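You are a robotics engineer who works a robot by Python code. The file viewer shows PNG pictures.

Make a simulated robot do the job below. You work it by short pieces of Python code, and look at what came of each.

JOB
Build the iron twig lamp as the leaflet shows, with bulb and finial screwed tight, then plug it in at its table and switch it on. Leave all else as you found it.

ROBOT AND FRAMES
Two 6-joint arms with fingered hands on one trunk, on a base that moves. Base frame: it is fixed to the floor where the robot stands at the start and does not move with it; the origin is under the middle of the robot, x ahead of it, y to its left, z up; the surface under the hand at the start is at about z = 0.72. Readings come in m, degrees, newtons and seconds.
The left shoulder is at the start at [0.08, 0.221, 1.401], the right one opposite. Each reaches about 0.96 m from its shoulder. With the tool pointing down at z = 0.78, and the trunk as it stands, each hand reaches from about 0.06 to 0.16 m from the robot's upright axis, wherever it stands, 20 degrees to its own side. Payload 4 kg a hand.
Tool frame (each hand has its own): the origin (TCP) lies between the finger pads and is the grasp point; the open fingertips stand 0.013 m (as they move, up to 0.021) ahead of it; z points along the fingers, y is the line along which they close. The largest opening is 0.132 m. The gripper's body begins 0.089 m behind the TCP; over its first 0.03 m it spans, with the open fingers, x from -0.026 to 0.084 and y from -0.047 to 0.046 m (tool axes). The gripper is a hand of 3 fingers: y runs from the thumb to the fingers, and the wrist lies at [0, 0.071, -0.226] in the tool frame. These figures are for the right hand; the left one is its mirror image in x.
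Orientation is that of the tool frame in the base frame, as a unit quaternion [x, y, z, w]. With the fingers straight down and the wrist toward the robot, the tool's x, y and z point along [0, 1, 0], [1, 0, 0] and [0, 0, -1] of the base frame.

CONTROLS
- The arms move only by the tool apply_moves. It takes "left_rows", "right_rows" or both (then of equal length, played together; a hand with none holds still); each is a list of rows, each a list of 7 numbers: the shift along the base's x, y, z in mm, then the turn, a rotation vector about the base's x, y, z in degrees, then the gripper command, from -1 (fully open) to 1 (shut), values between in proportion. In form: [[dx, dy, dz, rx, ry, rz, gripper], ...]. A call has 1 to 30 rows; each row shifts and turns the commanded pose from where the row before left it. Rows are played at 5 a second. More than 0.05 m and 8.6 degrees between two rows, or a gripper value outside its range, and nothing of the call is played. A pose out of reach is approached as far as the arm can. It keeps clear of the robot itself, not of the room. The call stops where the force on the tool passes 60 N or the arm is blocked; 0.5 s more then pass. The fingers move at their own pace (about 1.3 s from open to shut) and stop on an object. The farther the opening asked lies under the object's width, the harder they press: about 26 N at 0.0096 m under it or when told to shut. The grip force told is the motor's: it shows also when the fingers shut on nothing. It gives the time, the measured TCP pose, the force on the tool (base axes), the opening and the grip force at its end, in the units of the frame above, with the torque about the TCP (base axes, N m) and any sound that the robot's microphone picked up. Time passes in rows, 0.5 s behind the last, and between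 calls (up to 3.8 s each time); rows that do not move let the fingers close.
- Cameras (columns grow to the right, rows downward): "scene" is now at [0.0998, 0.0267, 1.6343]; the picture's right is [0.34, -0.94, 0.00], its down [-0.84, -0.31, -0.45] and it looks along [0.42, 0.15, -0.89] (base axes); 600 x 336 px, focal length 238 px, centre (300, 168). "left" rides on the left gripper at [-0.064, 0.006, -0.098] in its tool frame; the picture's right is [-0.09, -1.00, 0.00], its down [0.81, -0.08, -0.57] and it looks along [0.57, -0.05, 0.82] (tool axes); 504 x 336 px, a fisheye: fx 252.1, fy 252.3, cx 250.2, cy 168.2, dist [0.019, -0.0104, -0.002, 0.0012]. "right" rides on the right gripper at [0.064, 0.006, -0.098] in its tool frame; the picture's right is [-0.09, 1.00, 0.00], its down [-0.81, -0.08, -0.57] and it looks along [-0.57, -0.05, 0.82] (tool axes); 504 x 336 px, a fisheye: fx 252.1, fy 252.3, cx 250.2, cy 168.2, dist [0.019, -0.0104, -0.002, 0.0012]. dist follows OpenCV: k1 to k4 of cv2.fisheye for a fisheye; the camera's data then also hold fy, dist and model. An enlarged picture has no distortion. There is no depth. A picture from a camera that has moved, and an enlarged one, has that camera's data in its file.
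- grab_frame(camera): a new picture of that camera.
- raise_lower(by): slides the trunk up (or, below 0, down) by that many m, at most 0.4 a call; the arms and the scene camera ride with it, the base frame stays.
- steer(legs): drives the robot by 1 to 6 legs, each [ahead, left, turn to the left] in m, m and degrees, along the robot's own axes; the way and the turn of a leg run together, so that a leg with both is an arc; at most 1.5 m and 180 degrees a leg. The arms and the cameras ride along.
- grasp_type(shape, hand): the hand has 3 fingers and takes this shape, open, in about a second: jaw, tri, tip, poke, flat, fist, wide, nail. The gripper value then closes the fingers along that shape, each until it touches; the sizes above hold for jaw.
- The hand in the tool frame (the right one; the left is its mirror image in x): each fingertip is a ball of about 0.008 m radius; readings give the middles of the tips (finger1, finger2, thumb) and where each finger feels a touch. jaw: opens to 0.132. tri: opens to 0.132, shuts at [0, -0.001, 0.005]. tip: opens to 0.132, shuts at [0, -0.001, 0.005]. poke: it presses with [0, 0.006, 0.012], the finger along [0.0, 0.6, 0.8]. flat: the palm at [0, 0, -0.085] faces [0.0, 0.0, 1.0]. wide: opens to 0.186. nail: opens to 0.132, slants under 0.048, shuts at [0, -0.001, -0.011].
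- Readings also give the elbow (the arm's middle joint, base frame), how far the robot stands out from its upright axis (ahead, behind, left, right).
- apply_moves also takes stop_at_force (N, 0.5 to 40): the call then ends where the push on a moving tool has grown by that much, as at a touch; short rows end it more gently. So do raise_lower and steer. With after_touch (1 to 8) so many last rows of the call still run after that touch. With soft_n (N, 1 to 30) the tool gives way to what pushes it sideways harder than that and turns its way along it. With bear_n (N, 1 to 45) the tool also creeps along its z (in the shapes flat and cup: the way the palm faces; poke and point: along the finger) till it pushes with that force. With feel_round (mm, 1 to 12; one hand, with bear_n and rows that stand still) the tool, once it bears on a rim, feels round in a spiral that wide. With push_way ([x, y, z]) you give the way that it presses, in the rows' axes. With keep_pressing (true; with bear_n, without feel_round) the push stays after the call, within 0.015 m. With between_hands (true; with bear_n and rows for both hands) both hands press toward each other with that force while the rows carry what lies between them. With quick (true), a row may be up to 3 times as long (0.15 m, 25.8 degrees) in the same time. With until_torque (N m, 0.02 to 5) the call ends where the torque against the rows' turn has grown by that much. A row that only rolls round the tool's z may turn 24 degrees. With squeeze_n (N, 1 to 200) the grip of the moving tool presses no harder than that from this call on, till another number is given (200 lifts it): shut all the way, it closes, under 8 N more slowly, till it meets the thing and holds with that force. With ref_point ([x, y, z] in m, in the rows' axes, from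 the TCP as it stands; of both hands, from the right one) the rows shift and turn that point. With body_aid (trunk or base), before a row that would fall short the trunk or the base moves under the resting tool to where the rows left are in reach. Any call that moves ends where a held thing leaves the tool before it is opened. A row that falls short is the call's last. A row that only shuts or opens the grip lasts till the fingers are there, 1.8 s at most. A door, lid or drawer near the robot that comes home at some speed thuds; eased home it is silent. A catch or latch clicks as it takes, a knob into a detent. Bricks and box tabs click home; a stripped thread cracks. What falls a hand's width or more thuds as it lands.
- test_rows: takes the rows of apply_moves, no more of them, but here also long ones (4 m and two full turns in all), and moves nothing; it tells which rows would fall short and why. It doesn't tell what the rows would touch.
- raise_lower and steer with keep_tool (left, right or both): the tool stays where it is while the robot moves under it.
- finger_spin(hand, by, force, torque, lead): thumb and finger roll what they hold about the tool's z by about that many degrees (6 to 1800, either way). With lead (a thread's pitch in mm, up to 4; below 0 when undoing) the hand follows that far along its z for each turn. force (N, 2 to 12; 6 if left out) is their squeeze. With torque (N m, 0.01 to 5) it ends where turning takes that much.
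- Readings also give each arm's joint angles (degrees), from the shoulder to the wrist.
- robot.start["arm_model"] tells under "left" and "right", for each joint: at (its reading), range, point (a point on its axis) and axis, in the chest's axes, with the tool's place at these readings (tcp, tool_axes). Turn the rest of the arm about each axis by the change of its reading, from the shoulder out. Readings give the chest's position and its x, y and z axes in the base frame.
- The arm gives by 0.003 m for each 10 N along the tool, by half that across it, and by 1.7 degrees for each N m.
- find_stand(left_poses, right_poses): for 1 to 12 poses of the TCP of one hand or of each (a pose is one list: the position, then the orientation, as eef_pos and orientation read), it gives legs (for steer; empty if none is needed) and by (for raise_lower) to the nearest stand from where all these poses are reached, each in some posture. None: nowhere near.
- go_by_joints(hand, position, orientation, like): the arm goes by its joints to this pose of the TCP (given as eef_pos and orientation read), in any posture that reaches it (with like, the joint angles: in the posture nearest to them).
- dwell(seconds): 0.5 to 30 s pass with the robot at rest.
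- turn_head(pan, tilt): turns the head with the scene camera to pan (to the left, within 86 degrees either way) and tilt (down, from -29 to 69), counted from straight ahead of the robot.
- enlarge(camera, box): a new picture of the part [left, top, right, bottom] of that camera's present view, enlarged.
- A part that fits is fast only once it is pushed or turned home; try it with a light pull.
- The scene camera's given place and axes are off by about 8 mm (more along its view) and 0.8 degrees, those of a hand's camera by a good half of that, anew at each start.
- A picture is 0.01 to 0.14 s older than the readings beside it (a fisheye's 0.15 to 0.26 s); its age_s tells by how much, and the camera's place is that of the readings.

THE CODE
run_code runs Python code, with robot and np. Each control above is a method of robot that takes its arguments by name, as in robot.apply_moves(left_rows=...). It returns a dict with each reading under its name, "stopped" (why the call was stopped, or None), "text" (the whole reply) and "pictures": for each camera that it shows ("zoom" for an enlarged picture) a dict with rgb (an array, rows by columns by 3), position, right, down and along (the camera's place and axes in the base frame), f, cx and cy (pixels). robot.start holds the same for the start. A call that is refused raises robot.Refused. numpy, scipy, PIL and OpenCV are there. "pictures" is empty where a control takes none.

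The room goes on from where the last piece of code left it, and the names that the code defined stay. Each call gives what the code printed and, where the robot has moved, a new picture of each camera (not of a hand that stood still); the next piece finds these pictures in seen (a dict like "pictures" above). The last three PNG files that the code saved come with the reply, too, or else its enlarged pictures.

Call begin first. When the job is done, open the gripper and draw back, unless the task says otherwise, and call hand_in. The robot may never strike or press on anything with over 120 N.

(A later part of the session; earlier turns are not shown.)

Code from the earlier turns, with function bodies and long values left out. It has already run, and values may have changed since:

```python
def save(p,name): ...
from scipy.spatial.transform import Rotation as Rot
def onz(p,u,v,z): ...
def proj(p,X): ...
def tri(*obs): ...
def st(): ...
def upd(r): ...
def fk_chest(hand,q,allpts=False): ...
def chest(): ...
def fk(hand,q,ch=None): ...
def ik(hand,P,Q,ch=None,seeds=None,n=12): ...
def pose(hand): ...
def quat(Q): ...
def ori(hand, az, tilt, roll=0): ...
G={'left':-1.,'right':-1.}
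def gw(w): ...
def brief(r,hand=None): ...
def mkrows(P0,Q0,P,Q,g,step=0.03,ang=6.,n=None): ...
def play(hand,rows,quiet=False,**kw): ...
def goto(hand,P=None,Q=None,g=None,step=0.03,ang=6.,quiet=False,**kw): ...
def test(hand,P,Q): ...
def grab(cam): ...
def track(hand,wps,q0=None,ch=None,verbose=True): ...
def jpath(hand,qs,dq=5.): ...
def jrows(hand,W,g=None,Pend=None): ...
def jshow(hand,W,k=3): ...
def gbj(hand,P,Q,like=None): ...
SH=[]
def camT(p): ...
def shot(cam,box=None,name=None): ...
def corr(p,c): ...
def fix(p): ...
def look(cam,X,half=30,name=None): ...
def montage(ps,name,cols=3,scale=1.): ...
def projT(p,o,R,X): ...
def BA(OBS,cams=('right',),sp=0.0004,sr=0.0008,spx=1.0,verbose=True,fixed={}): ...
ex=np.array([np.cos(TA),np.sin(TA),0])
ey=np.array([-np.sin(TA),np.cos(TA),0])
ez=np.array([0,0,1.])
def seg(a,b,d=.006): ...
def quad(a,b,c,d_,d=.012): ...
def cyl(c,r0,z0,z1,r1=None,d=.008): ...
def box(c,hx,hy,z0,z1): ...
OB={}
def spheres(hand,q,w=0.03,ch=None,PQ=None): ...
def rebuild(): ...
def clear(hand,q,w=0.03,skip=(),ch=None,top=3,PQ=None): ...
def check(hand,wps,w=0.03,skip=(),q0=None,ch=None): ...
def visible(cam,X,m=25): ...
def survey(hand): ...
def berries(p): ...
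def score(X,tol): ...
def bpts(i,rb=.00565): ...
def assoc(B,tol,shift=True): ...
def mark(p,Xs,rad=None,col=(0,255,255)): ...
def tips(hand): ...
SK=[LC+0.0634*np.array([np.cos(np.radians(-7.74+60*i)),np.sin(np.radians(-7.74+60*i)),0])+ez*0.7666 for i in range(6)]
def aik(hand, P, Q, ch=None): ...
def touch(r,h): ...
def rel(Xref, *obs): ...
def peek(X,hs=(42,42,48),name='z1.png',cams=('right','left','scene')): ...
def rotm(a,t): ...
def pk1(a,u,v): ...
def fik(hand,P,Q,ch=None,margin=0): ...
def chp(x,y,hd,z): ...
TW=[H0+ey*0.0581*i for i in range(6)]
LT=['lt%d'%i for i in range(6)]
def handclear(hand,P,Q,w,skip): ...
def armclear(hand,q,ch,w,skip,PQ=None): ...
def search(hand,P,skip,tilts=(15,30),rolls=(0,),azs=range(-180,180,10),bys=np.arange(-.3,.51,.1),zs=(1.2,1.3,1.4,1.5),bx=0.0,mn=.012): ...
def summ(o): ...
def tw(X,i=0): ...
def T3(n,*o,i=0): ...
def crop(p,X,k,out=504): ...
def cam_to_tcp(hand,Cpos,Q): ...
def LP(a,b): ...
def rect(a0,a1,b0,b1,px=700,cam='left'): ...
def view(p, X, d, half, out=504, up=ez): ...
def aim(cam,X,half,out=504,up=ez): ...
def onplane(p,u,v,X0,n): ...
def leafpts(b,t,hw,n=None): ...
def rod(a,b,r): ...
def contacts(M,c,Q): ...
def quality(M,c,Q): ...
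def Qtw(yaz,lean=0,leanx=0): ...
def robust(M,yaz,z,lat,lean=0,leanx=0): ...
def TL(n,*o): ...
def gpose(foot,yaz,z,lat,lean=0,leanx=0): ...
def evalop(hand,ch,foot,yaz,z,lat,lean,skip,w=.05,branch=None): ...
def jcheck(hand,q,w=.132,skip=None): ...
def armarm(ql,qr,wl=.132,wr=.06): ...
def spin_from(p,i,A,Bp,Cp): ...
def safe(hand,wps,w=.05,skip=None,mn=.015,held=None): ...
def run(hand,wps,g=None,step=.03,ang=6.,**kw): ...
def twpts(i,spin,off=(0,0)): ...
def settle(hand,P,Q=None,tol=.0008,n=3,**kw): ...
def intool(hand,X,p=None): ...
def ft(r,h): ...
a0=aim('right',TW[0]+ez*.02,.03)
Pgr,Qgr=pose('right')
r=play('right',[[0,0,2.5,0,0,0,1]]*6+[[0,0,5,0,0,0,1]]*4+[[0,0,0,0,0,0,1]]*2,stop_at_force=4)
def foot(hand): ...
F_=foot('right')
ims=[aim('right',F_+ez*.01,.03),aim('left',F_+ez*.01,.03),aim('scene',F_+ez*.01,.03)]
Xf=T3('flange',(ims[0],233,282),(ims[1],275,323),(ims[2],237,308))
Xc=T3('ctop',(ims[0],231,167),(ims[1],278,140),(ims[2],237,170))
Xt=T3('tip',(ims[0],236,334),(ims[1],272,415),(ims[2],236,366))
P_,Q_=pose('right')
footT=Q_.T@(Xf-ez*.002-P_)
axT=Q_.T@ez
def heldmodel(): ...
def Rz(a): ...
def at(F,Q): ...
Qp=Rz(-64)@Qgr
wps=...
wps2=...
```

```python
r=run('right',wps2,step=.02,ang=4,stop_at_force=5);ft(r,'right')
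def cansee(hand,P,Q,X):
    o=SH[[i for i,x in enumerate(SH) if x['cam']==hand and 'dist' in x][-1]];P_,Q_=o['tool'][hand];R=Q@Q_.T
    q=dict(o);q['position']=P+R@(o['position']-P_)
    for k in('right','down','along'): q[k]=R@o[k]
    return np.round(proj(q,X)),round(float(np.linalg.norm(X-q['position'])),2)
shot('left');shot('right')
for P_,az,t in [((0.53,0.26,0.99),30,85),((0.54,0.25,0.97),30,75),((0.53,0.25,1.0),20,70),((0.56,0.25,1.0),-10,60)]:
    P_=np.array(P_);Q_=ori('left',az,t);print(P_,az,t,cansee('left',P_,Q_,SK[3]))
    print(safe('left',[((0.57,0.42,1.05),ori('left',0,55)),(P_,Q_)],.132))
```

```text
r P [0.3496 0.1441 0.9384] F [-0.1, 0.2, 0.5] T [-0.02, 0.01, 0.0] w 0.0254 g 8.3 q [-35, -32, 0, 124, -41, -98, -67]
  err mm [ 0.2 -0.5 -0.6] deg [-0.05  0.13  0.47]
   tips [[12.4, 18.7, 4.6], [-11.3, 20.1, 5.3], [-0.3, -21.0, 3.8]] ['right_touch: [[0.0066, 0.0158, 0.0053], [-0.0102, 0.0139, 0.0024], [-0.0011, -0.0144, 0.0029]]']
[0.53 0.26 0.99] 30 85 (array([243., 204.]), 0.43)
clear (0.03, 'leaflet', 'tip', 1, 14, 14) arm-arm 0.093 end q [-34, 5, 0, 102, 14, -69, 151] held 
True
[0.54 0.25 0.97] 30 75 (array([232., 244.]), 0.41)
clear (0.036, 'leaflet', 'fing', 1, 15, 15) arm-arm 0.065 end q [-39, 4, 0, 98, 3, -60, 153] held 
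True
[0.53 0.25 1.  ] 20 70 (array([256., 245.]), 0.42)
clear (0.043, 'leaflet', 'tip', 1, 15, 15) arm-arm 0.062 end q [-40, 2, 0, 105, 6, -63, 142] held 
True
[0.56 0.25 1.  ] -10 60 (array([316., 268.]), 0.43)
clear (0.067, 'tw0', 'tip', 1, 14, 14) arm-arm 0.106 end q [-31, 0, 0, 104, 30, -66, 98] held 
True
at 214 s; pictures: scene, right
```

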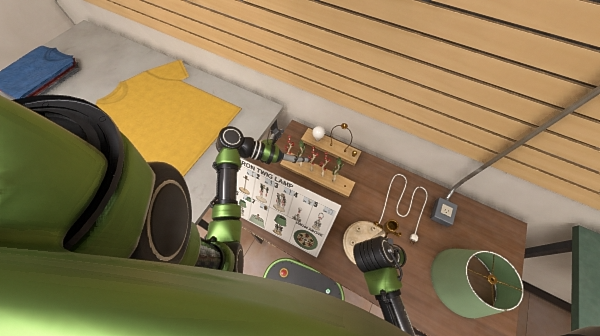

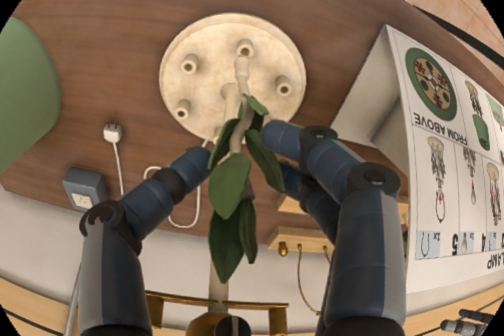

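```python
del OB['tw0'];rebuild()
wl=[((0.57,0.42,1.05),ori('left',0,55)),((0.55,0.24,0.99),ori('left',25,80))]
if safe('left',wl,.132,LT): run('left',wl,quiet=True)
S_=SK[3]
wr=[at(S_+ez*.027,Qp)]
if safe('right',wr,.027,LT,mn=.005): run('right',wr,step=.005,stop_at_force=3)
upd(robot.dwell(seconds=.5))
def peek2(X,cams=('right','left'),half=.022,name='z1.png'):
    ims=[aim(c,X,half) for c in cams];montage(ims,name,3);return ims
ims=peek2(S_+ez*.015)
```

```text
clear (0.056, 'leaflet', 'tip', 1, 15, 15) arm-arm 0.081 end q [-36, 8, 0, 98, 13, -67, 146] held 
  err mm [-1.   1.5  1.1] deg [ 0.04  0.02 -0.3 ]
clear (0.02, 'stem', 'palm', 0, 1, 1) arm-arm 0.072 end q [-33, -30, 0, 123, -41, -97, -69] held 
r P [0.3599 0.1444 0.9365] F [0.1, 0.6, -0.3] T [0.03, -0.03, 0.0] w 0.0259 g 7.9 q [-34, -30, 0, 123, -41, -97, -68]
  err mm [0.6 1.1 0.5] deg [ 0.27 -0.3   0.04]
at 220 s; pictures: scene, right, left, z1.png
```

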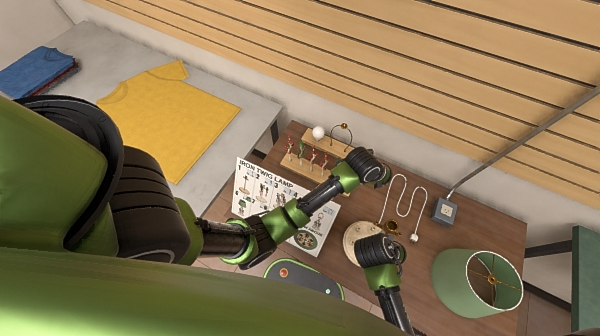

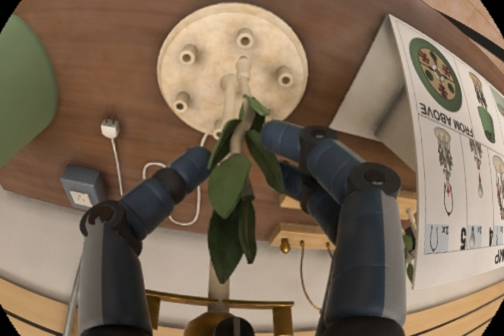

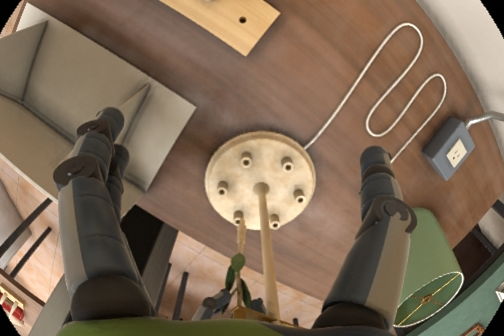

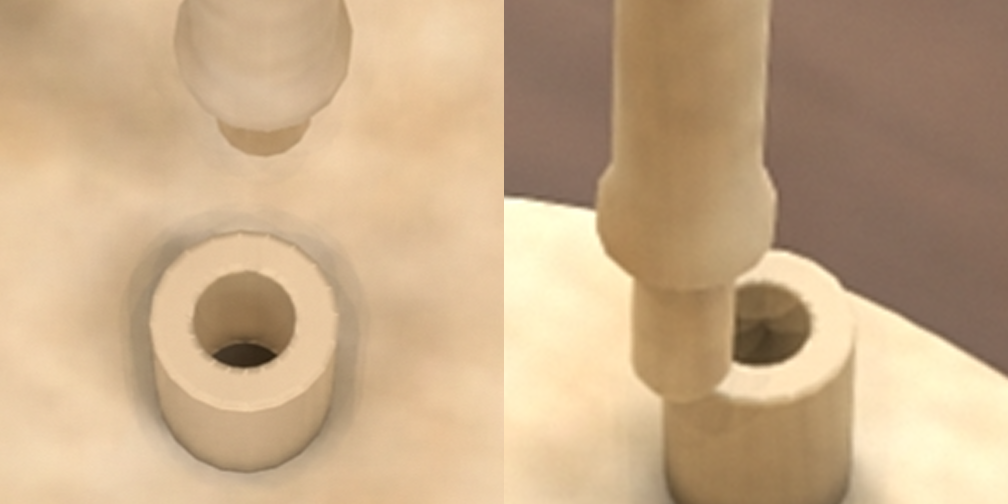

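```python
def meas(hand,S_,ims,fl,hole,tip=None,ct=None):
    global footT
    f,e=rel(S_,*zip(ims,fl,hole));print('flange',f,e)
    if tip: print('tip',*rel(S_,*zip(ims,tip,hole)))
    if ct: print('ctop',*rel(S_,*zip(ims,ct,hole)))
    print('hole abs',tri(*[(p,*h) for p,h in zip(ims,hole)])[0]-S_)
    P_,Q_=pose(hand);new=Q_.T@(S_+f/1000-ez*.002-P_);print('footT',footT,'->',new);footT=new
    return f/1000
f=meas('right',S_,ims,[(263,42),(183,213)],[(244,320),(257,324)],[(264,114),(178,360)])
ims2=[aim('right',S_+ez*.02,.035),aim('left',S_+ez*.09,.11),aim('right',pose('right')[0],.04)]
montage([mark(p,[S_+ez*h for h in (0,.05,.1,.15,.2)]) for p in ims2],'z1.png',3)
```

```text
flange [14.02  0.21 31.64] [0.05 0.05]
tip [15.32  0.15 12.9 ] [0.07 0.07]
hole abs [-0.002   0.      0.0024]
footT [0.0319 0.0019 0.1389] -> [ 0.0196 -0.0025  0.1394]
at 220 s; pictures: z1.png
```

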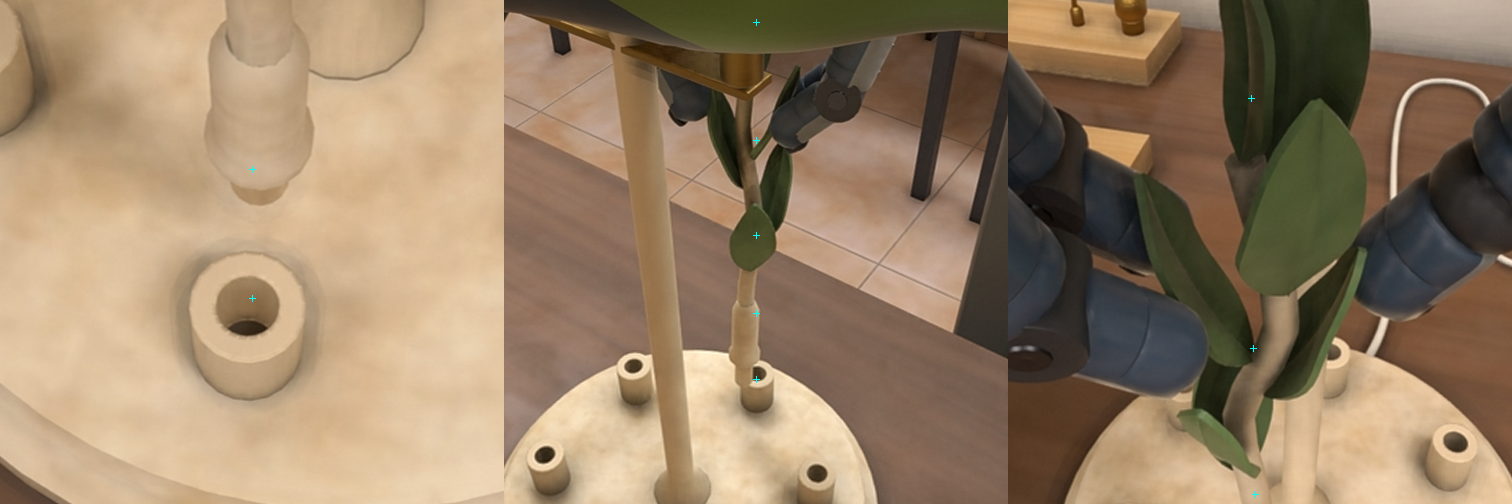

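```python
pivT=np.array([0.0319,0.0019,0.1389])+axT*.135;print(pivT)
def upright(hand,want=ez):
    global axT
    P_,Q_=pose(hand);axT=(pivT-footT)/np.linalg.norm(pivT-footT);a=Q_@axT;w=np.array(want,float)/np.linalg.norm(want);rv=np.cross(a,w)
    print('axis',a,'turn deg',np.degrees(np.arcsin(np.linalg.norm(rv))));return Rot.from_rotvec(rv).as_matrix()@Q_
Qp=upright('right',ez-ex*.02)
wr=[at(S_+ez*.022,Qp)]
print(clear('right',fik('right',*at(S_+ez*.007,Qp))[0],.027,LT,PQ=at(S_+ez*.007,Qp)))
if safe('right',wr,.027,LT,mn=.005): run('right',wr,step=.004,ang=1,stop_at_force=3)
upd(robot.dwell(seconds=.5));ft(st(),'right')
ims=peek2(S_+ez*.012)
```

```text
[0.0037 0.0025 0.0069]
axis [-0.1013  0.0075  0.9948] turn deg 4.687431729514917
[(0.005, 'stem', 'palm'), (0.122, 'leaflet', 'fing'), (0.134, 'base', 'tip')]
clear (0.012, 'stem', 'palm', 0, 1, 1) arm-arm 0.067 end q [-31, -28, 0, 121, -39, -98, -73] held 
r P [0.3567 0.1425 0.9297] F [0.6, -0.2, -0.5] T [-0.02, 0.0, 0.05] w 0.026 g 7.8 q [-31, -28, 0, 122, -39, -98, -73]
  err mm [-0.6 -1.1  0.3] deg [-0.32 -0.16 -0.02]
   tips [[12.4, 18.7, 4.6], [-11.8, 20.3, 4.6], [0.4, -21.7, 4.2]] ['right_touch: [[0.0063, 0.0155, 0.0057], [-0.0104, 0.0151, 0.0024], [-0.001, -0.0145, 0.0039]]']
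at 222 s; pictures: scene, right, z1.png
```

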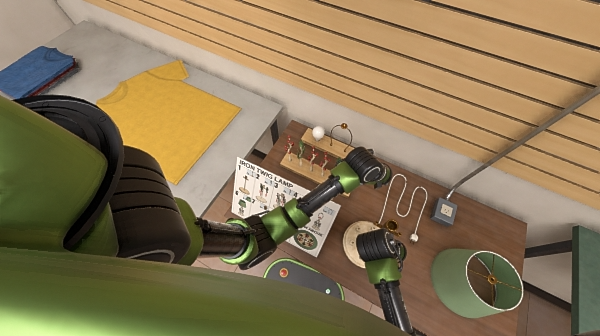

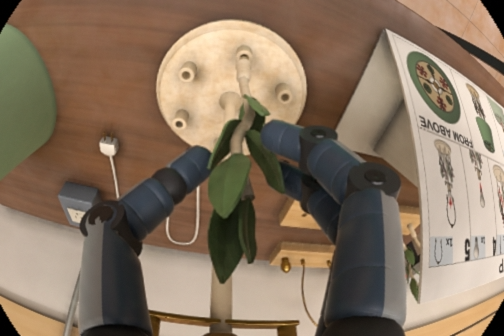

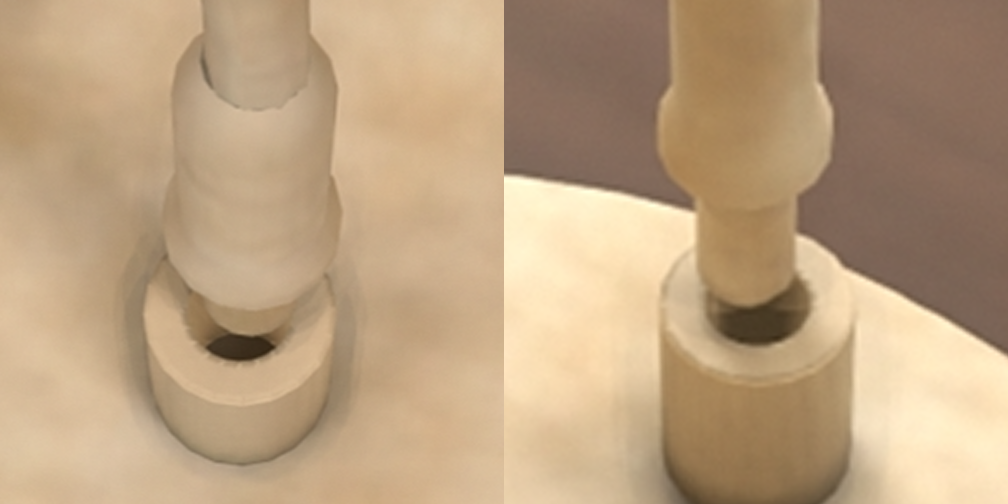

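```python
f=meas('right',S_,ims,[(252,219),(241,127)],[(238,311),(255,302)],[(253,292),(243,267)])
def nudge(hand,d,**kw):
    r=play(hand,[[*np.array(d,float),0,0,0,G[hand]]]+[[0,0,0,0,0,0,G[hand]]]*2,**kw);return r
p_=pose('right')[0]
nudge('right',[-f[0]*1000,-f[1]*1000,-2.5]);print((pose('right')[0]-p_)*1000)
ims=peek2(S_+ez*.012)
```

```text
flange [ 0.37 -1.13 24.34] [0.01 0.01]
tip [ 0.36 -1.16  4.87] [0.14 0.14]
hole abs [-0.0022  0.0001  0.0023]
footT [ 0.0196 -0.0025  0.1394] -> [ 0.0184 -0.0019  0.1395]
r P [0.3569 0.144  0.9281] F [0.1, -0.2, -0.9] T [-0.01, -0.02, -0.01] w 0.026 g 7.4 q [-31, -28, 0, 121, -39, -98, -72]
[ 0.4  1.6 -1.5]
at 222 s; pictures: scene, z1.png
```

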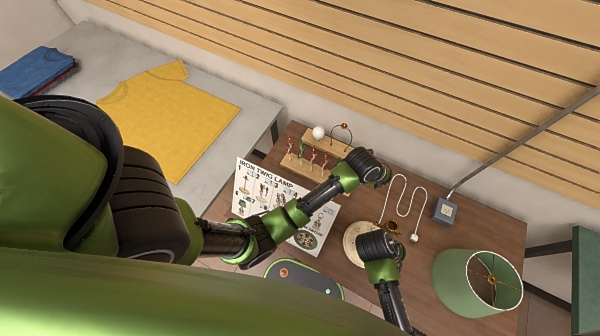

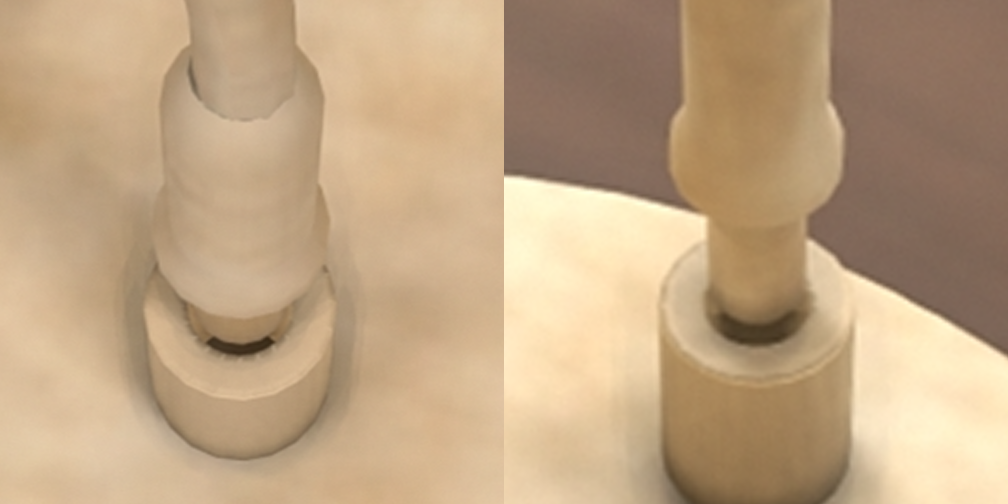

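```python
r=play('right',[[0,0,-2,0,0,0,1]]*4,stop_at_force=2.5);ft(r,'right')
ims=peek2(S_+ez*.012)
```

```text
r P [0.3558 0.1441 0.9199] F [0.2, 0.3, 0.5] T [0.02, 0.01, -0.02] w 0.026 g 7.8 q [-31, -28, 0, 120, -39, -97, -71]
   tips [[12.4, 18.7, 4.6], [-11.8, 20.3, 4.6], [0.4, -21.7, 4.2]] ['right_touch: [[0.0066, 0.0148, 0.0054], [-0.0103, 0.0146, 0.0034], [-0.0014, -0.0149, 0.0032]]']
at 224 s; pictures: scene, right, z1.png
```

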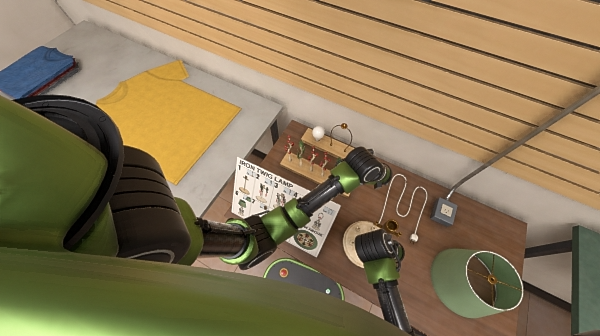

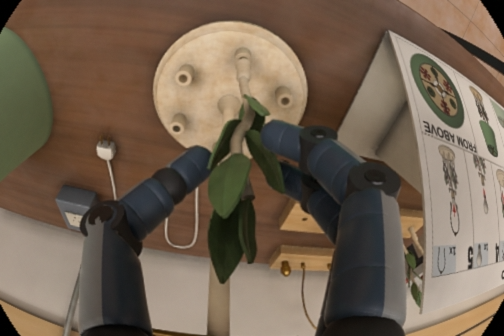

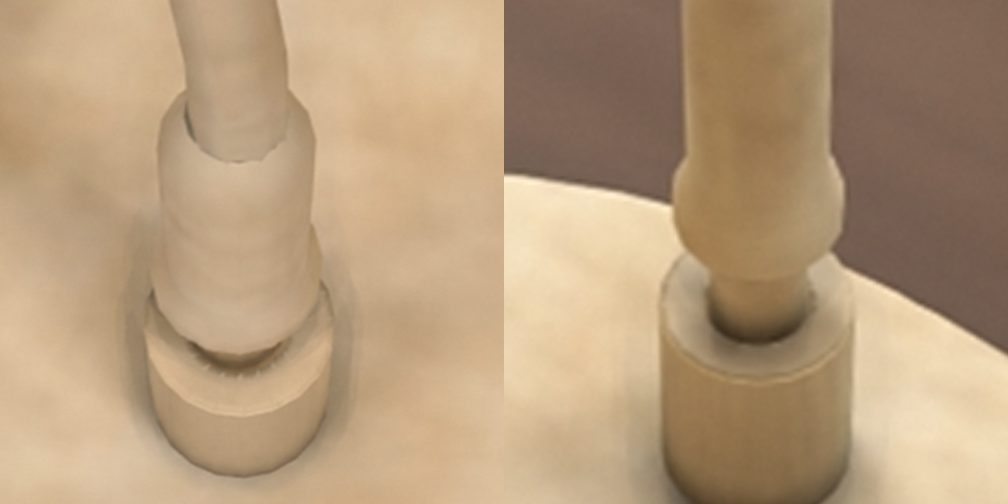

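```python
r=play('right',[[0,0,-1.5,0,0,0,1]]*9,stop_at_force=3);ft(r,'right');print(r['text'][-900:])
ims=peek2(S_+ez*.012)
```

```text
r P [0.3565 0.1444 0.9071] F [0.1, -0.7, 2.1] T [0.0, 0.04, 0.02] w 0.0258 g 8.1 q [-31, -28, 0, 118, -39, -96, -70]
   tips [[12.4, 18.7, 4.6], [-11.8, 20.3, 4.6], [0.4, -21.7, 4.2]] ['right_touch: [[0.0078, 0.0148, 0.0056], [-0.0093, 0.0157, 0.0036], [-0.0011, -0.0157, 0.0029]]']
left_elbow: [0.2073, 0.4901, 1.1535]
right_eef_pos: [0.3565, 0.1444, 0.9071]
right_orientation: [-0.109, 0.992, 0.02, 0.068]
right_contact_force: [0.1, -0.7, 2.1]
right_torque: [0.0, 0.04, 0.02]
right_width: 0.0258
right_grasp_force: 8.1
right_shape: jaw
right_fingertips: [[0.0124, 0.0187, 0.0046], [-0.0118, 0.0203, 0.0046], [0.0004, -0.0217, 0.0042]]
right_touch: [[0.0078, 0.0148, 0.0056], [-0.0093, 0.0157, 0.0036], [-0.0011, -0.0157, 0.0029]]
right_joint angles: [-31.4, -28.0, 0.0, 117.8, -38.9, -95.7, -70.0]
right_elbow: [0.0184, 0.0218, 1.1718]
right joints allow a turn about the tool's z of: [40.0, -80.0]
trunk travel left (down, up): [-0.773, 0.067]
robot x, y, heading: [0.0607, 0.3172, 0.2]
stands out: [0.551, 0.29, 0.32, 0.368]
chest position: [0.0623, 0.3184, 1.5196]
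chest axes: [[1.0, 0.0014, -0.0011], [-0.0014, 1.0, 0.0006], [0.0011, -0.0006, 1.0]]
head pan, tilt: [20.1, 63.0]
at 226 s; pictures: scene, right, z1.png
```

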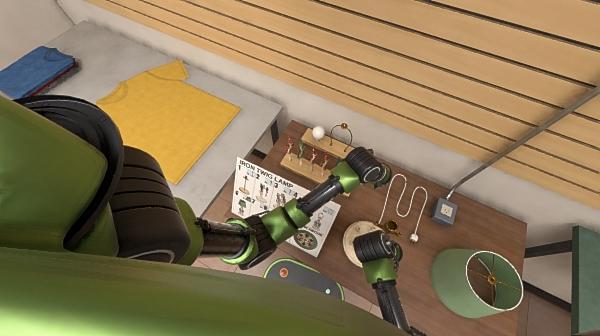

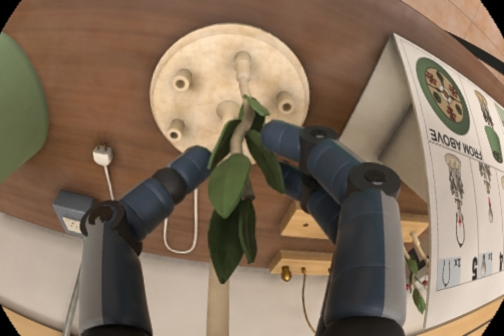

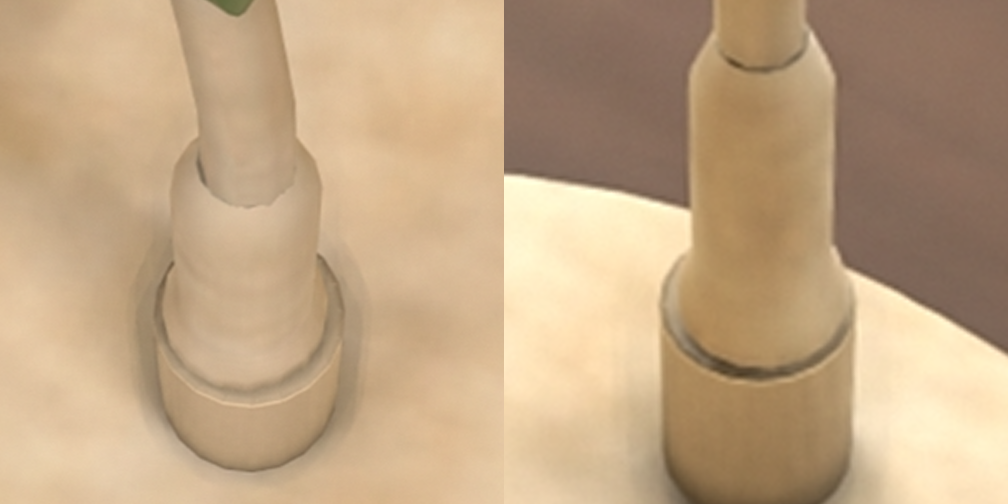

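```python
def odd(r):
    std=('clock','left_','right_','trunk travel','robot x','stands out','chest','head pan','right joints allow','left joints allow')
    o=[l for l in r['text'].split('\n') if not l.startswith(std)]
    if o: print('   !',o)
r=play('right',[[0,0,-.7,0,0,0,1]]*4,stop_at_force=4);odd(r);ft(r,'right')
a=aim('left',S_+ez*.012,.022)
r=play('right',[[0,0,1,0,0,0,1]]*6,stop_at_force=7);odd(r);ft(r,'right')
montage([a,aim('left',S_+ez*.012,.022)],'z1.png')
```

```text
r P [0.3561 0.1442 0.9068] F [0.0, -0.9, 1.0] T [-0.01, 0.03, 0.02] w 0.0262 g 11.1 q [-31, -28, 0, 118, -39, -96, -70]
STOPPED: stopped in row 4 (right hand): the force on the tool changed by as much as was asked; the commanded pose now lies on the row's line, as far along as the tool got
heard snap
   ! ['heard: snap', "stopped in row 4 (right hand): the force on the tool changed by as much as was asked; the commanded pose now lies on the row's line, as far along as the tool got"]
   tips [[12.4, 18.7, 4.6], [-11.8, 20.3, 4.6], [0.7, -21.0, 3.0]] ['right_touch: [[0.0065, 0.0153, 0.0056], [-0.01, 0.0147, 0.0032], [-0.0011, -0.0135, 0.0024]]']
r P [0.3555 0.1443 0.9074] F [-1.2, -0.2, -0.1] T [0.02, -0.02, 0.01] w 0.0258 g 9.3 q [-31, -28, 0, 118, -39, -96, -70]
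STOPPED: stopped in row 6 (right hand): the force on the tool changed by as much as was asked; the commanded pose now lies on the row's line, as far along as the tool got
heard pop
   ! ['heard: pop', "stopped in row 6 (right hand): the force on the tool changed by as much as was asked; the commanded pose now lies on the row's line, as far along as the tool got"]
   tips [[12.4, 18.7, 4.6], [-12.1, 20.1, 5.3], [0.7, -21.0, 3.0]] ['right_touch: [[0.0073, 0.0146, 0.0046], [-0.01, 0.0156, 0.0027], [-0.0011, -0.0131, 0.0012]]']
at 229 s; pictures: scene, z1.png
```

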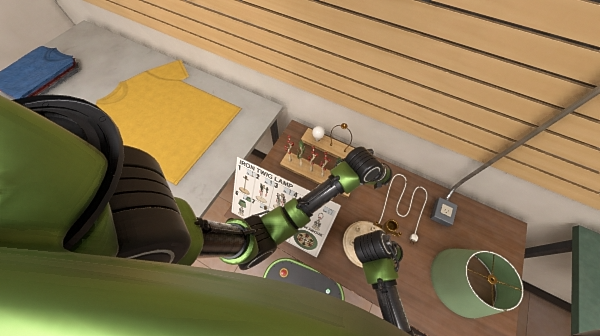

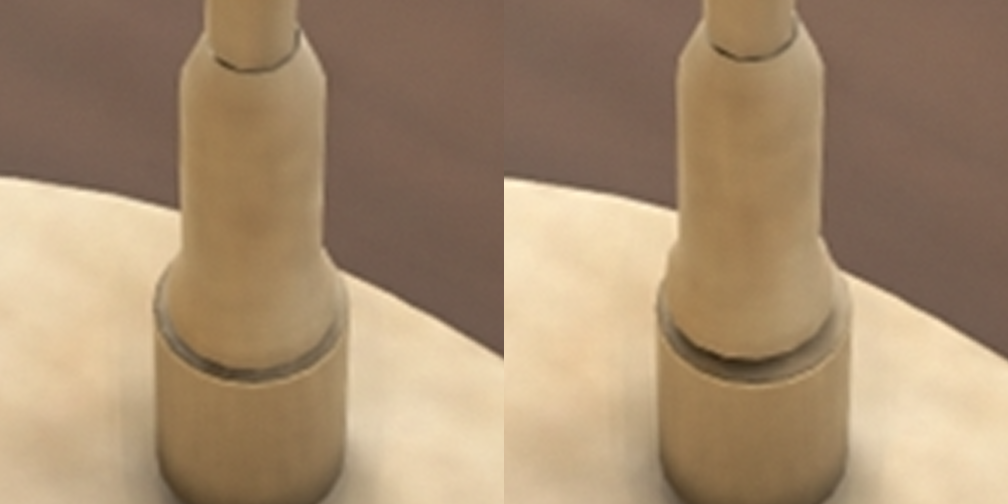

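```python
r=play('right',[[0,0,-.7,0,0,0,1]]*10,stop_at_force=6);odd(r);ft(r,'right')
a=aim('left',S_+ez*.012,.022,);save(a,'z1.png')
```

```text
r P [0.3562 0.1432 0.9053] F [-2.3, -0.6, 0.2] T [0.02, 0.05, 0.01] w 0.0255 g 11.5 q [-31, -28, 0, 118, -39, -96, -70]
STOPPED: stopped in row 8 (right hand): the force on the tool changed by as much as was asked; the commanded pose now lies on the row's line, as far along as the tool got
heard snap
   ! ['heard: snap', "stopped in row 8 (right hand): the force on the tool changed by as much as was asked; the commanded pose now lies on the row's line, as far along as the tool got"]
   tips [[12.4, 18.7, 4.6], [-12.1, 20.1, 5.3], [-0.2, -20.0, 3.6]] ['right_touch: [[0.0067, 0.0149, 0.0045], [-0.0101, 0.0152, 0.0032], [-0.0011, -0.014, 0.002]]']
at 231 s; pictures: scene, z1.png
```

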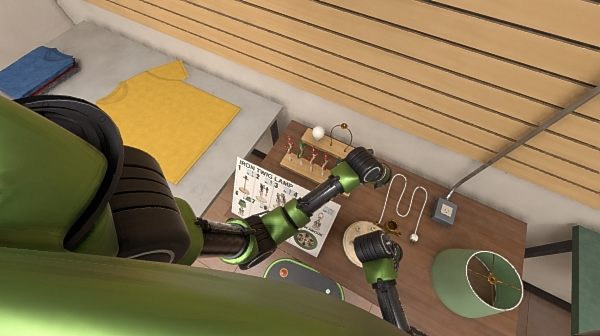

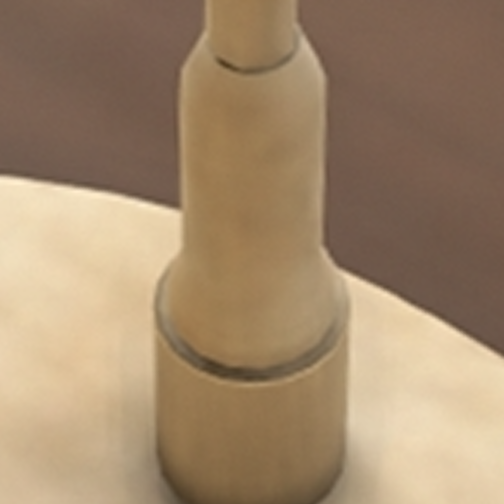

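```python
LT=[k for k in LT if k!='lt3']
r=play('right',[[0,0,0,0,0,0,gw(.035)]]*2+[[0,0,0,0,0,0,gw(.058)]]*3);odd(r)
P_,Q_=pose('right');out=Q_[:,0]*[1,1,0];out/=np.linalg.norm(out)
wr=[(P_+out*.05+ez*.005,Q_),(P_+out*.05+ez*.08,Q_)]
if safe('right',wr,.058,LT,mn=-.002): r=run('right',wr,step=.008,stop_at_force=3);odd(r)
save(aim('right',SK[3]+ez*.09,.12),'z1.png')
wl=[((0.57,0.42,1.05),ori('left',0,55)),((0.58,0.56,1.03),ori('left',-28,35))]
if safe('left',wl,.132,LT): run('left',wl,quiet=True)
Pg,Qg=gpose(TW[1]+ey*.001,149,135,-3.2,-12)
wr=[((0.33,0.12,1.12),Rz(15)@Q_),((0.50,0.24,1.14),Qg),(Pg+ez*.2,Qg),(Pg+ez*.09,Qg)]
print(safe('right',wr,.058,LT))
print(safe('right',wr+[(Pg,Qg)],.05,LT+['tw1']))
```

```text
r P [0.357  0.1426 0.9055] F [0.0, 0.2, -0.6] T [-0.02, 0.0, -0.01] w 0.0573 g 0.0 q [-31, -28, 0, 118, -39, -96, -70]
clear (0.005, 'lt3', 'tip', 0, 1, 4) arm-arm 0.08 end q [-36, -36, 0, 135, -40, -106, -72] held 
r P [0.3071 0.1319 0.9848] F [0.1, -0.3, -0.1] T [-0.04, 0.01, 0.0] w 0.0573 g 0.0 q [-37, -36, 0, 135, -40, -106, -71]
  err mm [-1.1  0.1 -0.7] deg [0. 0. 0.]
clear (0.058, 'leaflet', 'tip', 0, 1, 15) arm-arm 0.113 end q [29, -4, 0, 103, 65, -105, 27] held 
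  err mm [0.9 0.8 0.5] deg [ 0.02  0.12 -0.06]
UNREACHABLE wp 0 7 11 [ -32.  -34.    0.  146.  -42. -108.  -92.] []
False
UNREACHABLE wp 0 7 11 [ -32.  -34.    0.  146.  -42. -108.  -92.] []
False
at 242 s; pictures: scene, right, left, z1.png
```

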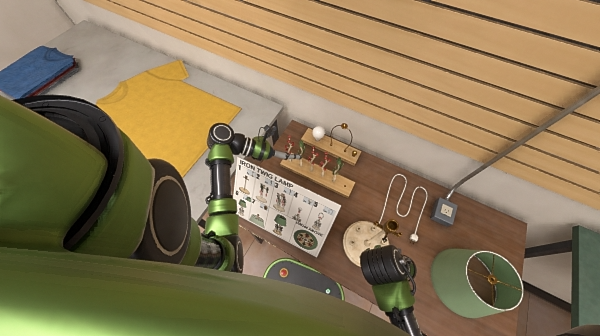

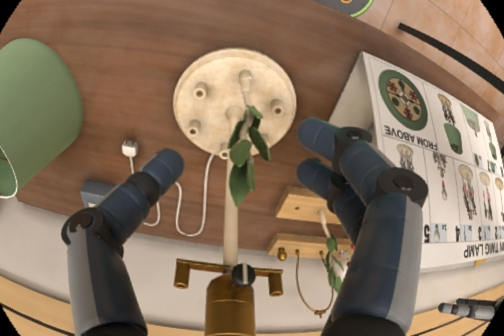

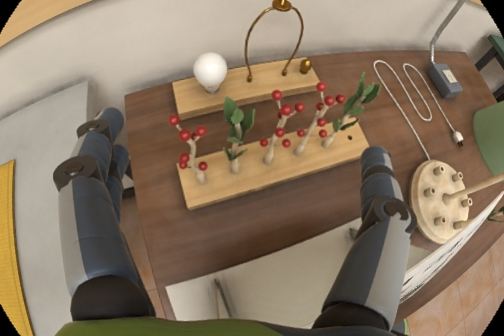

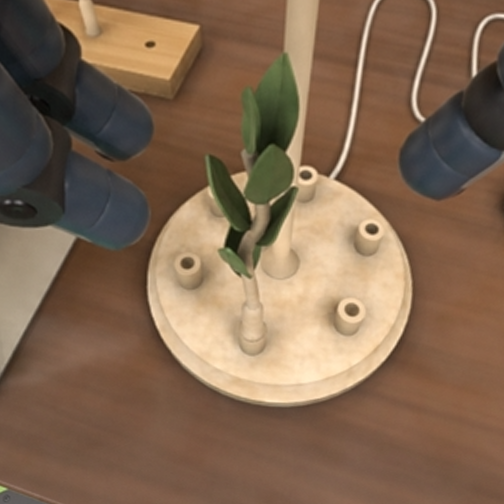

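```python
def evalop(hand,ch,foot,yaz,z,lat,lean,skip,w=.05,leanx=0):
    P,Q=gpose(foot,yaz,z,lat,lean,leanx);s=fik(hand,P,Q,ch,3);s=[q for q in s if q[5]<0]
    if not s: return None
    return np.round(s[0]).astype(int).tolist(),clear(hand,s[0],w,skip,ch,2,(P,Q))
for bx,by,zc in [(.06,.317,1.52),(.06,.25,1.50),(.06,.2,1.48),(.08,.2,1.50)]:
    ch=chp(bx,by,0,zc);print('---',bx,by,zc)
    print('R pick1',evalop('right',ch,TW[1],149,135,-3,-12,LT+['tw1']))
    for y_ in (150,160,170,180,190): print('R s5',y_,evalop('right',ch,SK[5],y_,135,-3,-12,LT,.055))
```

```text
--- 0.06 0.317 1.52
R pick1 ([-32, 20, 0, 64, -38, -64, -94], [(0.006, 'tw2', 'tip'), (0.059, 'tw3', 'tip')])
R s5 150 ([2, -24, 0, 114, -18, -52, -135], [(-0.004, 'stem', 'palm'), (0.025, 'lt3', 'fing')])
R s5 160 ([6, -24, 0, 114, -7, -49, -152], [(0.0, 'stem', 'fing'), (0.024, 'lt3', 'fing')])
R s5 170 None
R s5 180 None
R s5 190 ([15, -20, 0, 112, 24, -57, 160], [(0.012, 'stem', 'fing'), (0.04, 'lt3', 'fing')])
--- 0.06 0.25 1.5
R pick1 ([-38, 26, 0, 57, -40, -67, -89], [(0.006, 'tw2', 'tip'), (0.058, 'stem', 'fore')])
R s5 150 ([-15, -23, 0, 117, -27, -62, -118], [(-0.004, 'stem', 'palm'), (0.025, 'lt3', 'fing')])
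R s5 160 ([-11, -24, 0, 117, -19, -57, -132], [(0.0, 'stem', 'fing'), (0.024, 'lt3', 'fing')])
R s5 170 ([-7, -24, 0, 117, -9, -53, -148], [(0.003, 'stem', 'fing'), (0.028, 'lt3', 'fing')])
R s5 180 ([-4, -23, 0, 117, 2, -53, -165], [(0.007, 'stem', 'fing'), (0.033, 'lt3', 'fing')])
R s5 190 None
--- 0.06 0.2 1.48
R pick1 ([-42, 33, 0, 50, -40, -69, -85], [(0.006, 'tw2', 'tip'), (0.051, 'stem', 'fore')])
R s5 150 ([-26, -20, 0, 118, -32, -71, -109], [(-0.004, 'stem', 'palm'), (0.025, 'lt3', 'fing')])
R s5 160 ([-23, -21, 0, 119, -26, -65, -122], [(0.0, 'stem', 'fing'), (0.024, 'lt3', 'fing')])
R s5 170 ([-19, -22, 0, 119, -17, -60, -135], [(0.003, 'stem', 'fing'), (0.028, 'lt3', 'fing')])
R s5 180 ([-16, -22, 0, 119, -7, -57, -151], [(0.007, 'stem', 'fing'), (0.033, 'lt3', 'fing')])
R s5 190 ([-13, -21, 0, 119, 3, -57, -167], [(0.012, 'stem', 'fing'), (0.04, 'lt3', 'fing')])
--- 0.08 0.2 1.5
R pick1 ([-44, 30, 0, 51, -41, -69, -83], [(0.006, 'tw2', 'tip'), (0.055, 'stem', 'fore')])
R s5 150 ([-28, -23, 0, 117, -34, -69, -105], [(-0.004, 'stem', 'palm'), (0.025, 'lt3', 'fing')])
R s5 160 ([-25, -24, 0, 118, -28, -62, -118], [(0.0, 'stem', 'fing'), (0.024, 'lt3', 'fing')])
R s5 170 ([-21, -25, 0, 118, -19, -56, -132], [(0.003, 'stem', 'fing'), (0.028, 'lt3', 'fing')])
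R s5 180 ([-17, -25, 0, 118, -9, -53, -148], [(0.007, 'stem', 'fing'), (0.033, 'lt3', 'fing')])
R s5 190 ([-14, -24, 0, 118, 2, -52, -166], [(0.012, 'stem', 'fing'), (0.04, 'lt3', 'fing')])
at 242 s; pictures: none, as the robot has not moved
```

```python
Pg,Qg=gpose(TW[1]+ey*.001,149,135,-3.2,-15)
P_,Q_=pose('right')
wr=[((0.34,0.04,1.0),Rz(20)@Q_),((0.45,0.0,1.04),Rz(40)@Q_),((0.56,0.10,1.10),Qg),((0.60,0.28,1.12),Qg)]
ok=safe('right',wr,.058,LT)
if ok:
    run('right',wr)
    run('left',[((0.58,0.66,1.07),ori('left',-28,35))],quiet=True)
    cs=[min(clear(h,st()[h+'_joint angles'],.132,LT,chp(.062+.01*t,.318-.128*t,0,1.52-.03*t),1)[0] for h in('left','right')) for t in np.linspace(0,1,8)];print(min(cs))
    if min(cs)[0]>.03:
        r=upd(robot.steer(legs=[[0.01,-0.128,0]]));r=upd(robot.raise_lower(by=-0.03));brief(r);print(r['robot x, y, heading'],r['chest position'])
        wr=[(Pg+ez*.15,Qg),(Pg+ez*.09,Qg)]
        if safe('right',wr,.052,LT): run('right',wr,g=gw(.05))
        upd(robot.dwell(seconds=.5))
        ims=[aim('right',TW[1]+ez*.15,.045),aim('left',TW[1]+ez*.14,.06)]
        montage([mark(p,twpts(1,-1,(0,1))) for p in ims],'z1.png')
```

```text
clear (0.028, 'lt3', 'tip', 0, 2, 8) arm-arm 0.187 end q [-26, 13, 0, 114, -30, -95, -121] held 
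r P [0.3797 0.0268 1.0134] F [0.5, 0.2, 0.7] T [0.0, 0.0, 0.01] w 0.0573 g 0.1 q [13, -31, 0, 138, -19, -72, -138]
  err mm [-220.3 -253.2 -106.6] deg [ -4.22   6.17 -12.63]
  ! right hand out of reach, approached as far as the arm can: row 6 (row 6: the arm would meet the robot's body; short by 0.008 m and 1.0 degrees)
  err mm [  0.5 -23.1 -10.1] deg [-0.05 -0.34  0.36]
  ! left hand out of reach, approached as far as the arm can: row 4 (row 4: joint 5 at its end (1 is at the shoulder); short by 0.026 m and 0.0 degrees)
(0.048, 'stem', 'tip')
l P [0.5915 0.5087 1.0302] F [0.0, 0.8, 0.0] T [-0.02, -0.01, -0.01] w 0.1317 g 0.1 q [38, 2, 0, 101, 67, -115, 27]
r P [ 0.3906 -0.1017  0.984 ] F [0.1, -0.2, -0.1] T [-0.02, -0.02, -0.01] w 0.0573 g 0.1 q [13, -31, 0, 137, -19, -71, -138]
[0.0723, 0.1891, 0.3] [0.0709, 0.1899, 1.4916]
clear (0.006, 'stem', 'fing', 0, 19, 43) arm-arm 0.051 end q [-43, 29, 0, 69, -38, -80, -92] held
at 248 s; pictures: scene, right, left, z1.png
```

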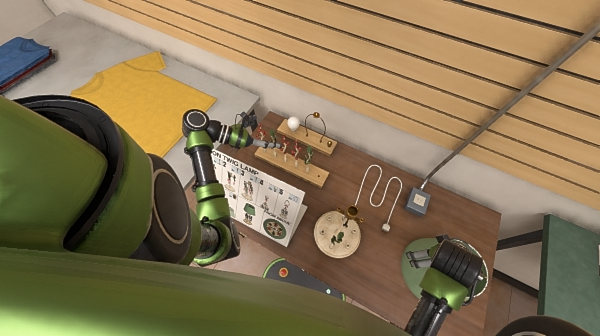

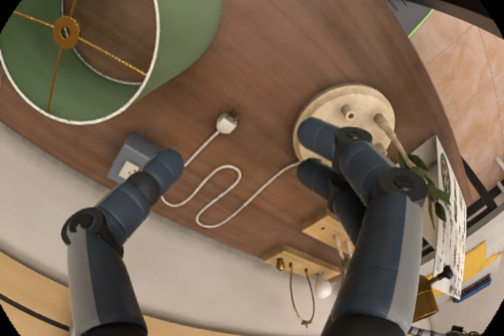

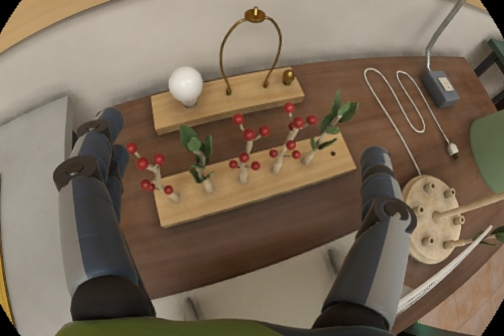

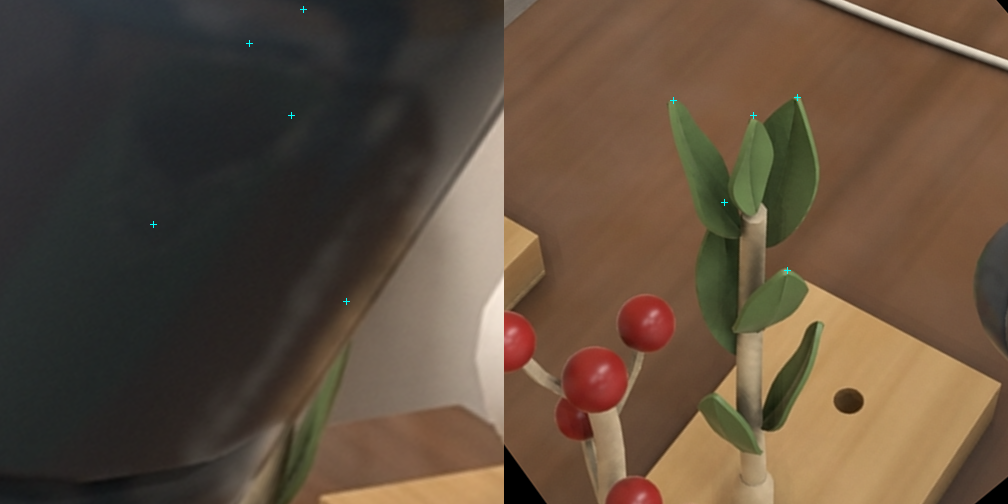

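```python
class Halt(Exception): pass
_safe=safe
def rowsfor(hand,wps,g,step,ang):
    P0,Q0=pose(hand);rows=[]
    for P,Q in wps:
        rows+=mkrows(P0,Q0,np.array(P,float),Q,g,step,ang);P0,Q0=np.array(P,float),Q
    return [[float(x) for x in r] for r in rows]
def safe(hand,wps,*a,**k):
    ok=_safe(hand,wps,*a,**k)
    rows=rowsfor(hand,wps,G[hand],.045,8.)
    if len(rows)>30: rows=rowsfor(hand,wps,G[hand],.1,18.)
    t=robot.test_rows(**{hand+'_rows':rows[:30]})['text']
    if 'fall short' in t: print('  TEST:',t.split('\n')[0]);return False
    return ok
_run=run
def run(hand,wps,allow=False,**k):
    r=_run(hand,wps,**k)
    if not allow and (r['stopped'] or 'out of reach' in r['text']): raise Halt(r['stopped'] or 'reach')
    return r
def go(hand,wps,w=None,skip=None,mn=.015,held=None,**k):
    if not safe(hand,wps,w or max(st()[hand+'_width'],.02),skip,mn,held): raise Halt('not safe')
    return run(hand,wps,**k)
go('left',[((0.58,0.57,1.03),ori('left',-12,38))],quiet=True)
go('right',[((0.50,-0.04,1.06),Qg),((0.58,0.14,1.10),Qg),(Pg+ez*.15,Qg),(Pg+ez*.09,Qg)],g=gw(.05))
upd(robot.dwell(seconds=.5))
ims=[aim('right',TW[1]+ez*.15,.045),aim('left',TW[1]+ez*.14,.06)]
montage([mark(p,twpts(1,-1,(0,1))) for p in ims],'z1.png')
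```

```text
clear (0.08, 'tw5', 'tip', 0, 1, 5) arm-arm 0.314 end q [44, 1, 0, 104, 65, -108, 34] held 
  err mm [-2.4 -2.3  0.5] deg [ 0.06 -0.26  0.04]
clear (0.027, 'tw1', 'tip', 3, 4, 4) arm-arm 0.094 end q [-43, 29, 0, 69, -38, -80, -92] held 
r P [0.6403 0.3504 0.9748] F [0.1, -0.6, 0.4] T [0.01, 0.02, 0.01] w 0.0498 g 0.1 q [-44, 27, 0, 73, -38, -81, -93]
  err mm [-1.7 -1.6  0.3] deg [-0.26  0.05 -0.03]
at 256 s; pictures: scene, right, left, z1.png
```

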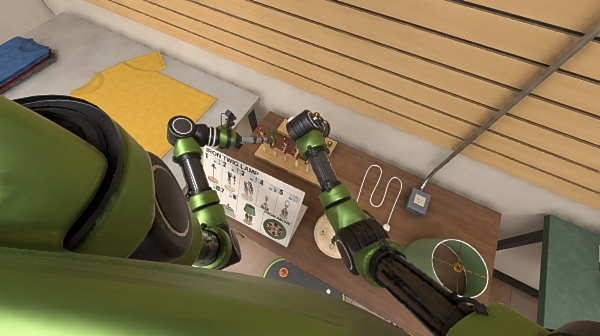

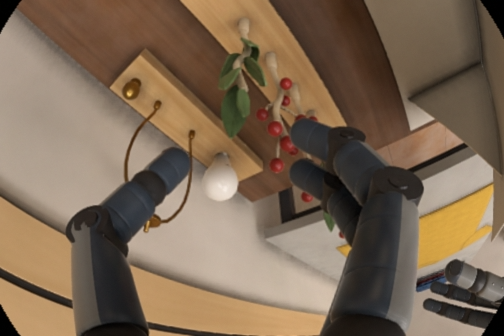

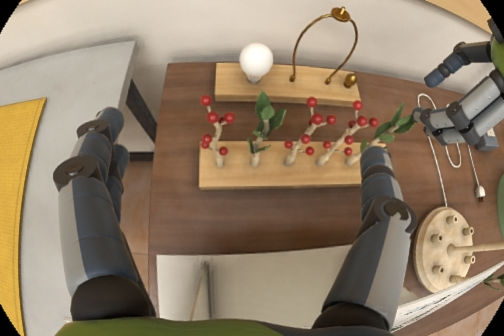

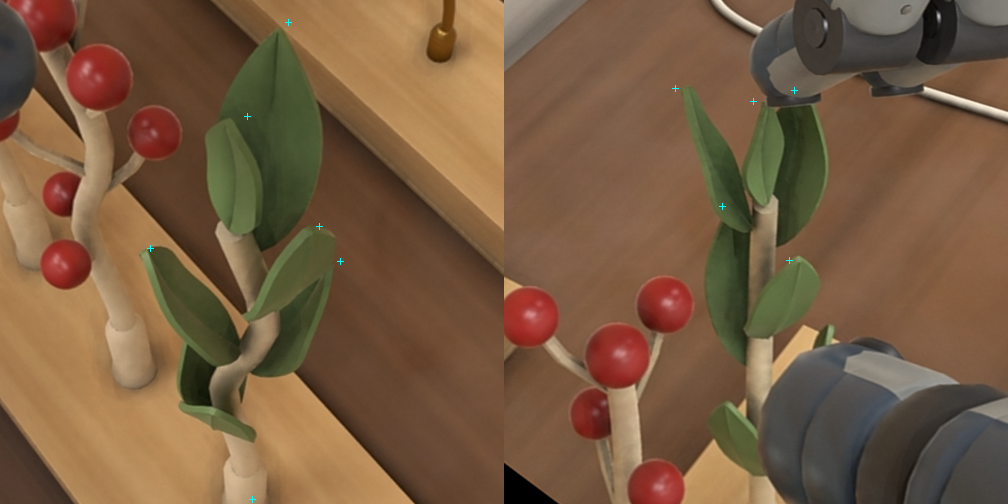

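```python
Ct=T3('Ctip',(ims[0],147,251),(ims[1],294,258),i=1);Cb=T3('Cbase',(ims[0],232,362),(ims[1],246,333),i=1);Dt=T3('Dtip',(ims[0],334,262),(ims[1],219,222),i=1)
def leafgrip(Ct,Cb,Dt,Q,zc,side=1,xm=.0042):
    M=Cb+(Ct-Cb)*(zc-Cb[2])/(Ct[2]-Cb[2]);c=(M+Dt)/2;c[2]=zc
    c=c+Q[:,0]*(Q[:,0]@(M-c)-side*xm);c[2]=zc;return c-Q[:,2]*.0045
_,Qg=gpose(TW[1],155,135,0,-15)
Pg2=leafgrip(Ct,Cb,Dt,Qg,TW[1][2]+.1355);print(Pg2,Pg,Qg.T@(Pg2-Pg))
Pg=Pg2
go('right',[(Pg+ez*.08,Qg)],skip=LT,quiet=True)
go('right',[(Pg,Qg)],skip=LT+['tw1'],mn=0.0,step=.01,stop_at_force=2.5)
settle('right',Pg,Qg)
for w_ in (.036,.030,.024,.016):
    r=play('right',[[0,0,0,0,0,0,gw(w_)]]*3,squeeze_n=8,quiet=True);ft(r,'right')
ims=[aim('right',TW[1]+ez*.145,.04),aim('left',TW[1]+ez*.14,.05)]
montage(ims,'z1.png',2)
```

```text
Ctip (array([-16.3,   9. , 155.4]), 18.6, 151) [0.4 0.4]
Cbase (array([ -2.1,   0.8, 110.1]), 2.3, 159) [3.3 3.3]
Dtip (array([ 14.3,  -6.3, 137.8]), 15.6, -24) [0.9 0.9]
[0.6443 0.3513 0.885 ] [0.642  0.352  0.8845] [-0.0007 -0.0023 -0.0003]
clear (0.016, 'tw1', 'tip', 0, 1, 1) arm-arm 0.102 end q [-42, 27, 0, 70, -36, -75, -97] held 
  err mm [ 0.5  1.  -0.1] deg [ 0.28 -0.09  0.25]
clear (0.006, 'tw2', 'tip', 0, 2, 6) arm-arm 0.102 end q [-42, 29, 0, 54, -39, -64, -88] held 
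r P [0.6442 0.3521 0.8851] F [-0.3, -0.2, 0.0] T [0.01, 0.0, -0.02] w 0.0498 g 0.1 q [-43, 28, 0, 56, -39, -64, -88]
  err mm [-0.1  0.8  0.1] deg [ 0.26  0.07 -0.25]
  settled [ 0.2  0.3 -0.1]
   tips [[12.7, 25.7, 4.4], [-13.1, 27.6, 4.9], [0.7, -27.2, 3.4]] []
   tips [[12.1, 22.1, 5.5], [-12.2, 23.5, 5.8], [-0.2, -21.9, 4.3]] ['right_touch: [[0.0076, 0.0155, 0.004], [-0.0086, 0.0173, 0.0041], [0.0002, -0.0147, 0.0025]]']
   tips [[12.2, 21.1, 4.8], [-11.6, 21.9, 5.6], [0.5, -21.3, 2.6]] ['right_touch: [[0.0078, 0.0152, 0.0042], [-0.0078, 0.0169, 0.0024], [0.0005, -0.0139, 0.002]]']
   tips [[12.2, 21.1, 4.8], [-11.6, 20.7, 4.8], [0.5, -21.3, 2.6]] ['right_touch: [[0.0081, 0.0161, 0.0045], [-0.0077, 0.0157, 0.0042], [0.0004, -0.0144, 0.0019]]']
at 265 s; pictures: scene, right, z1.png
```

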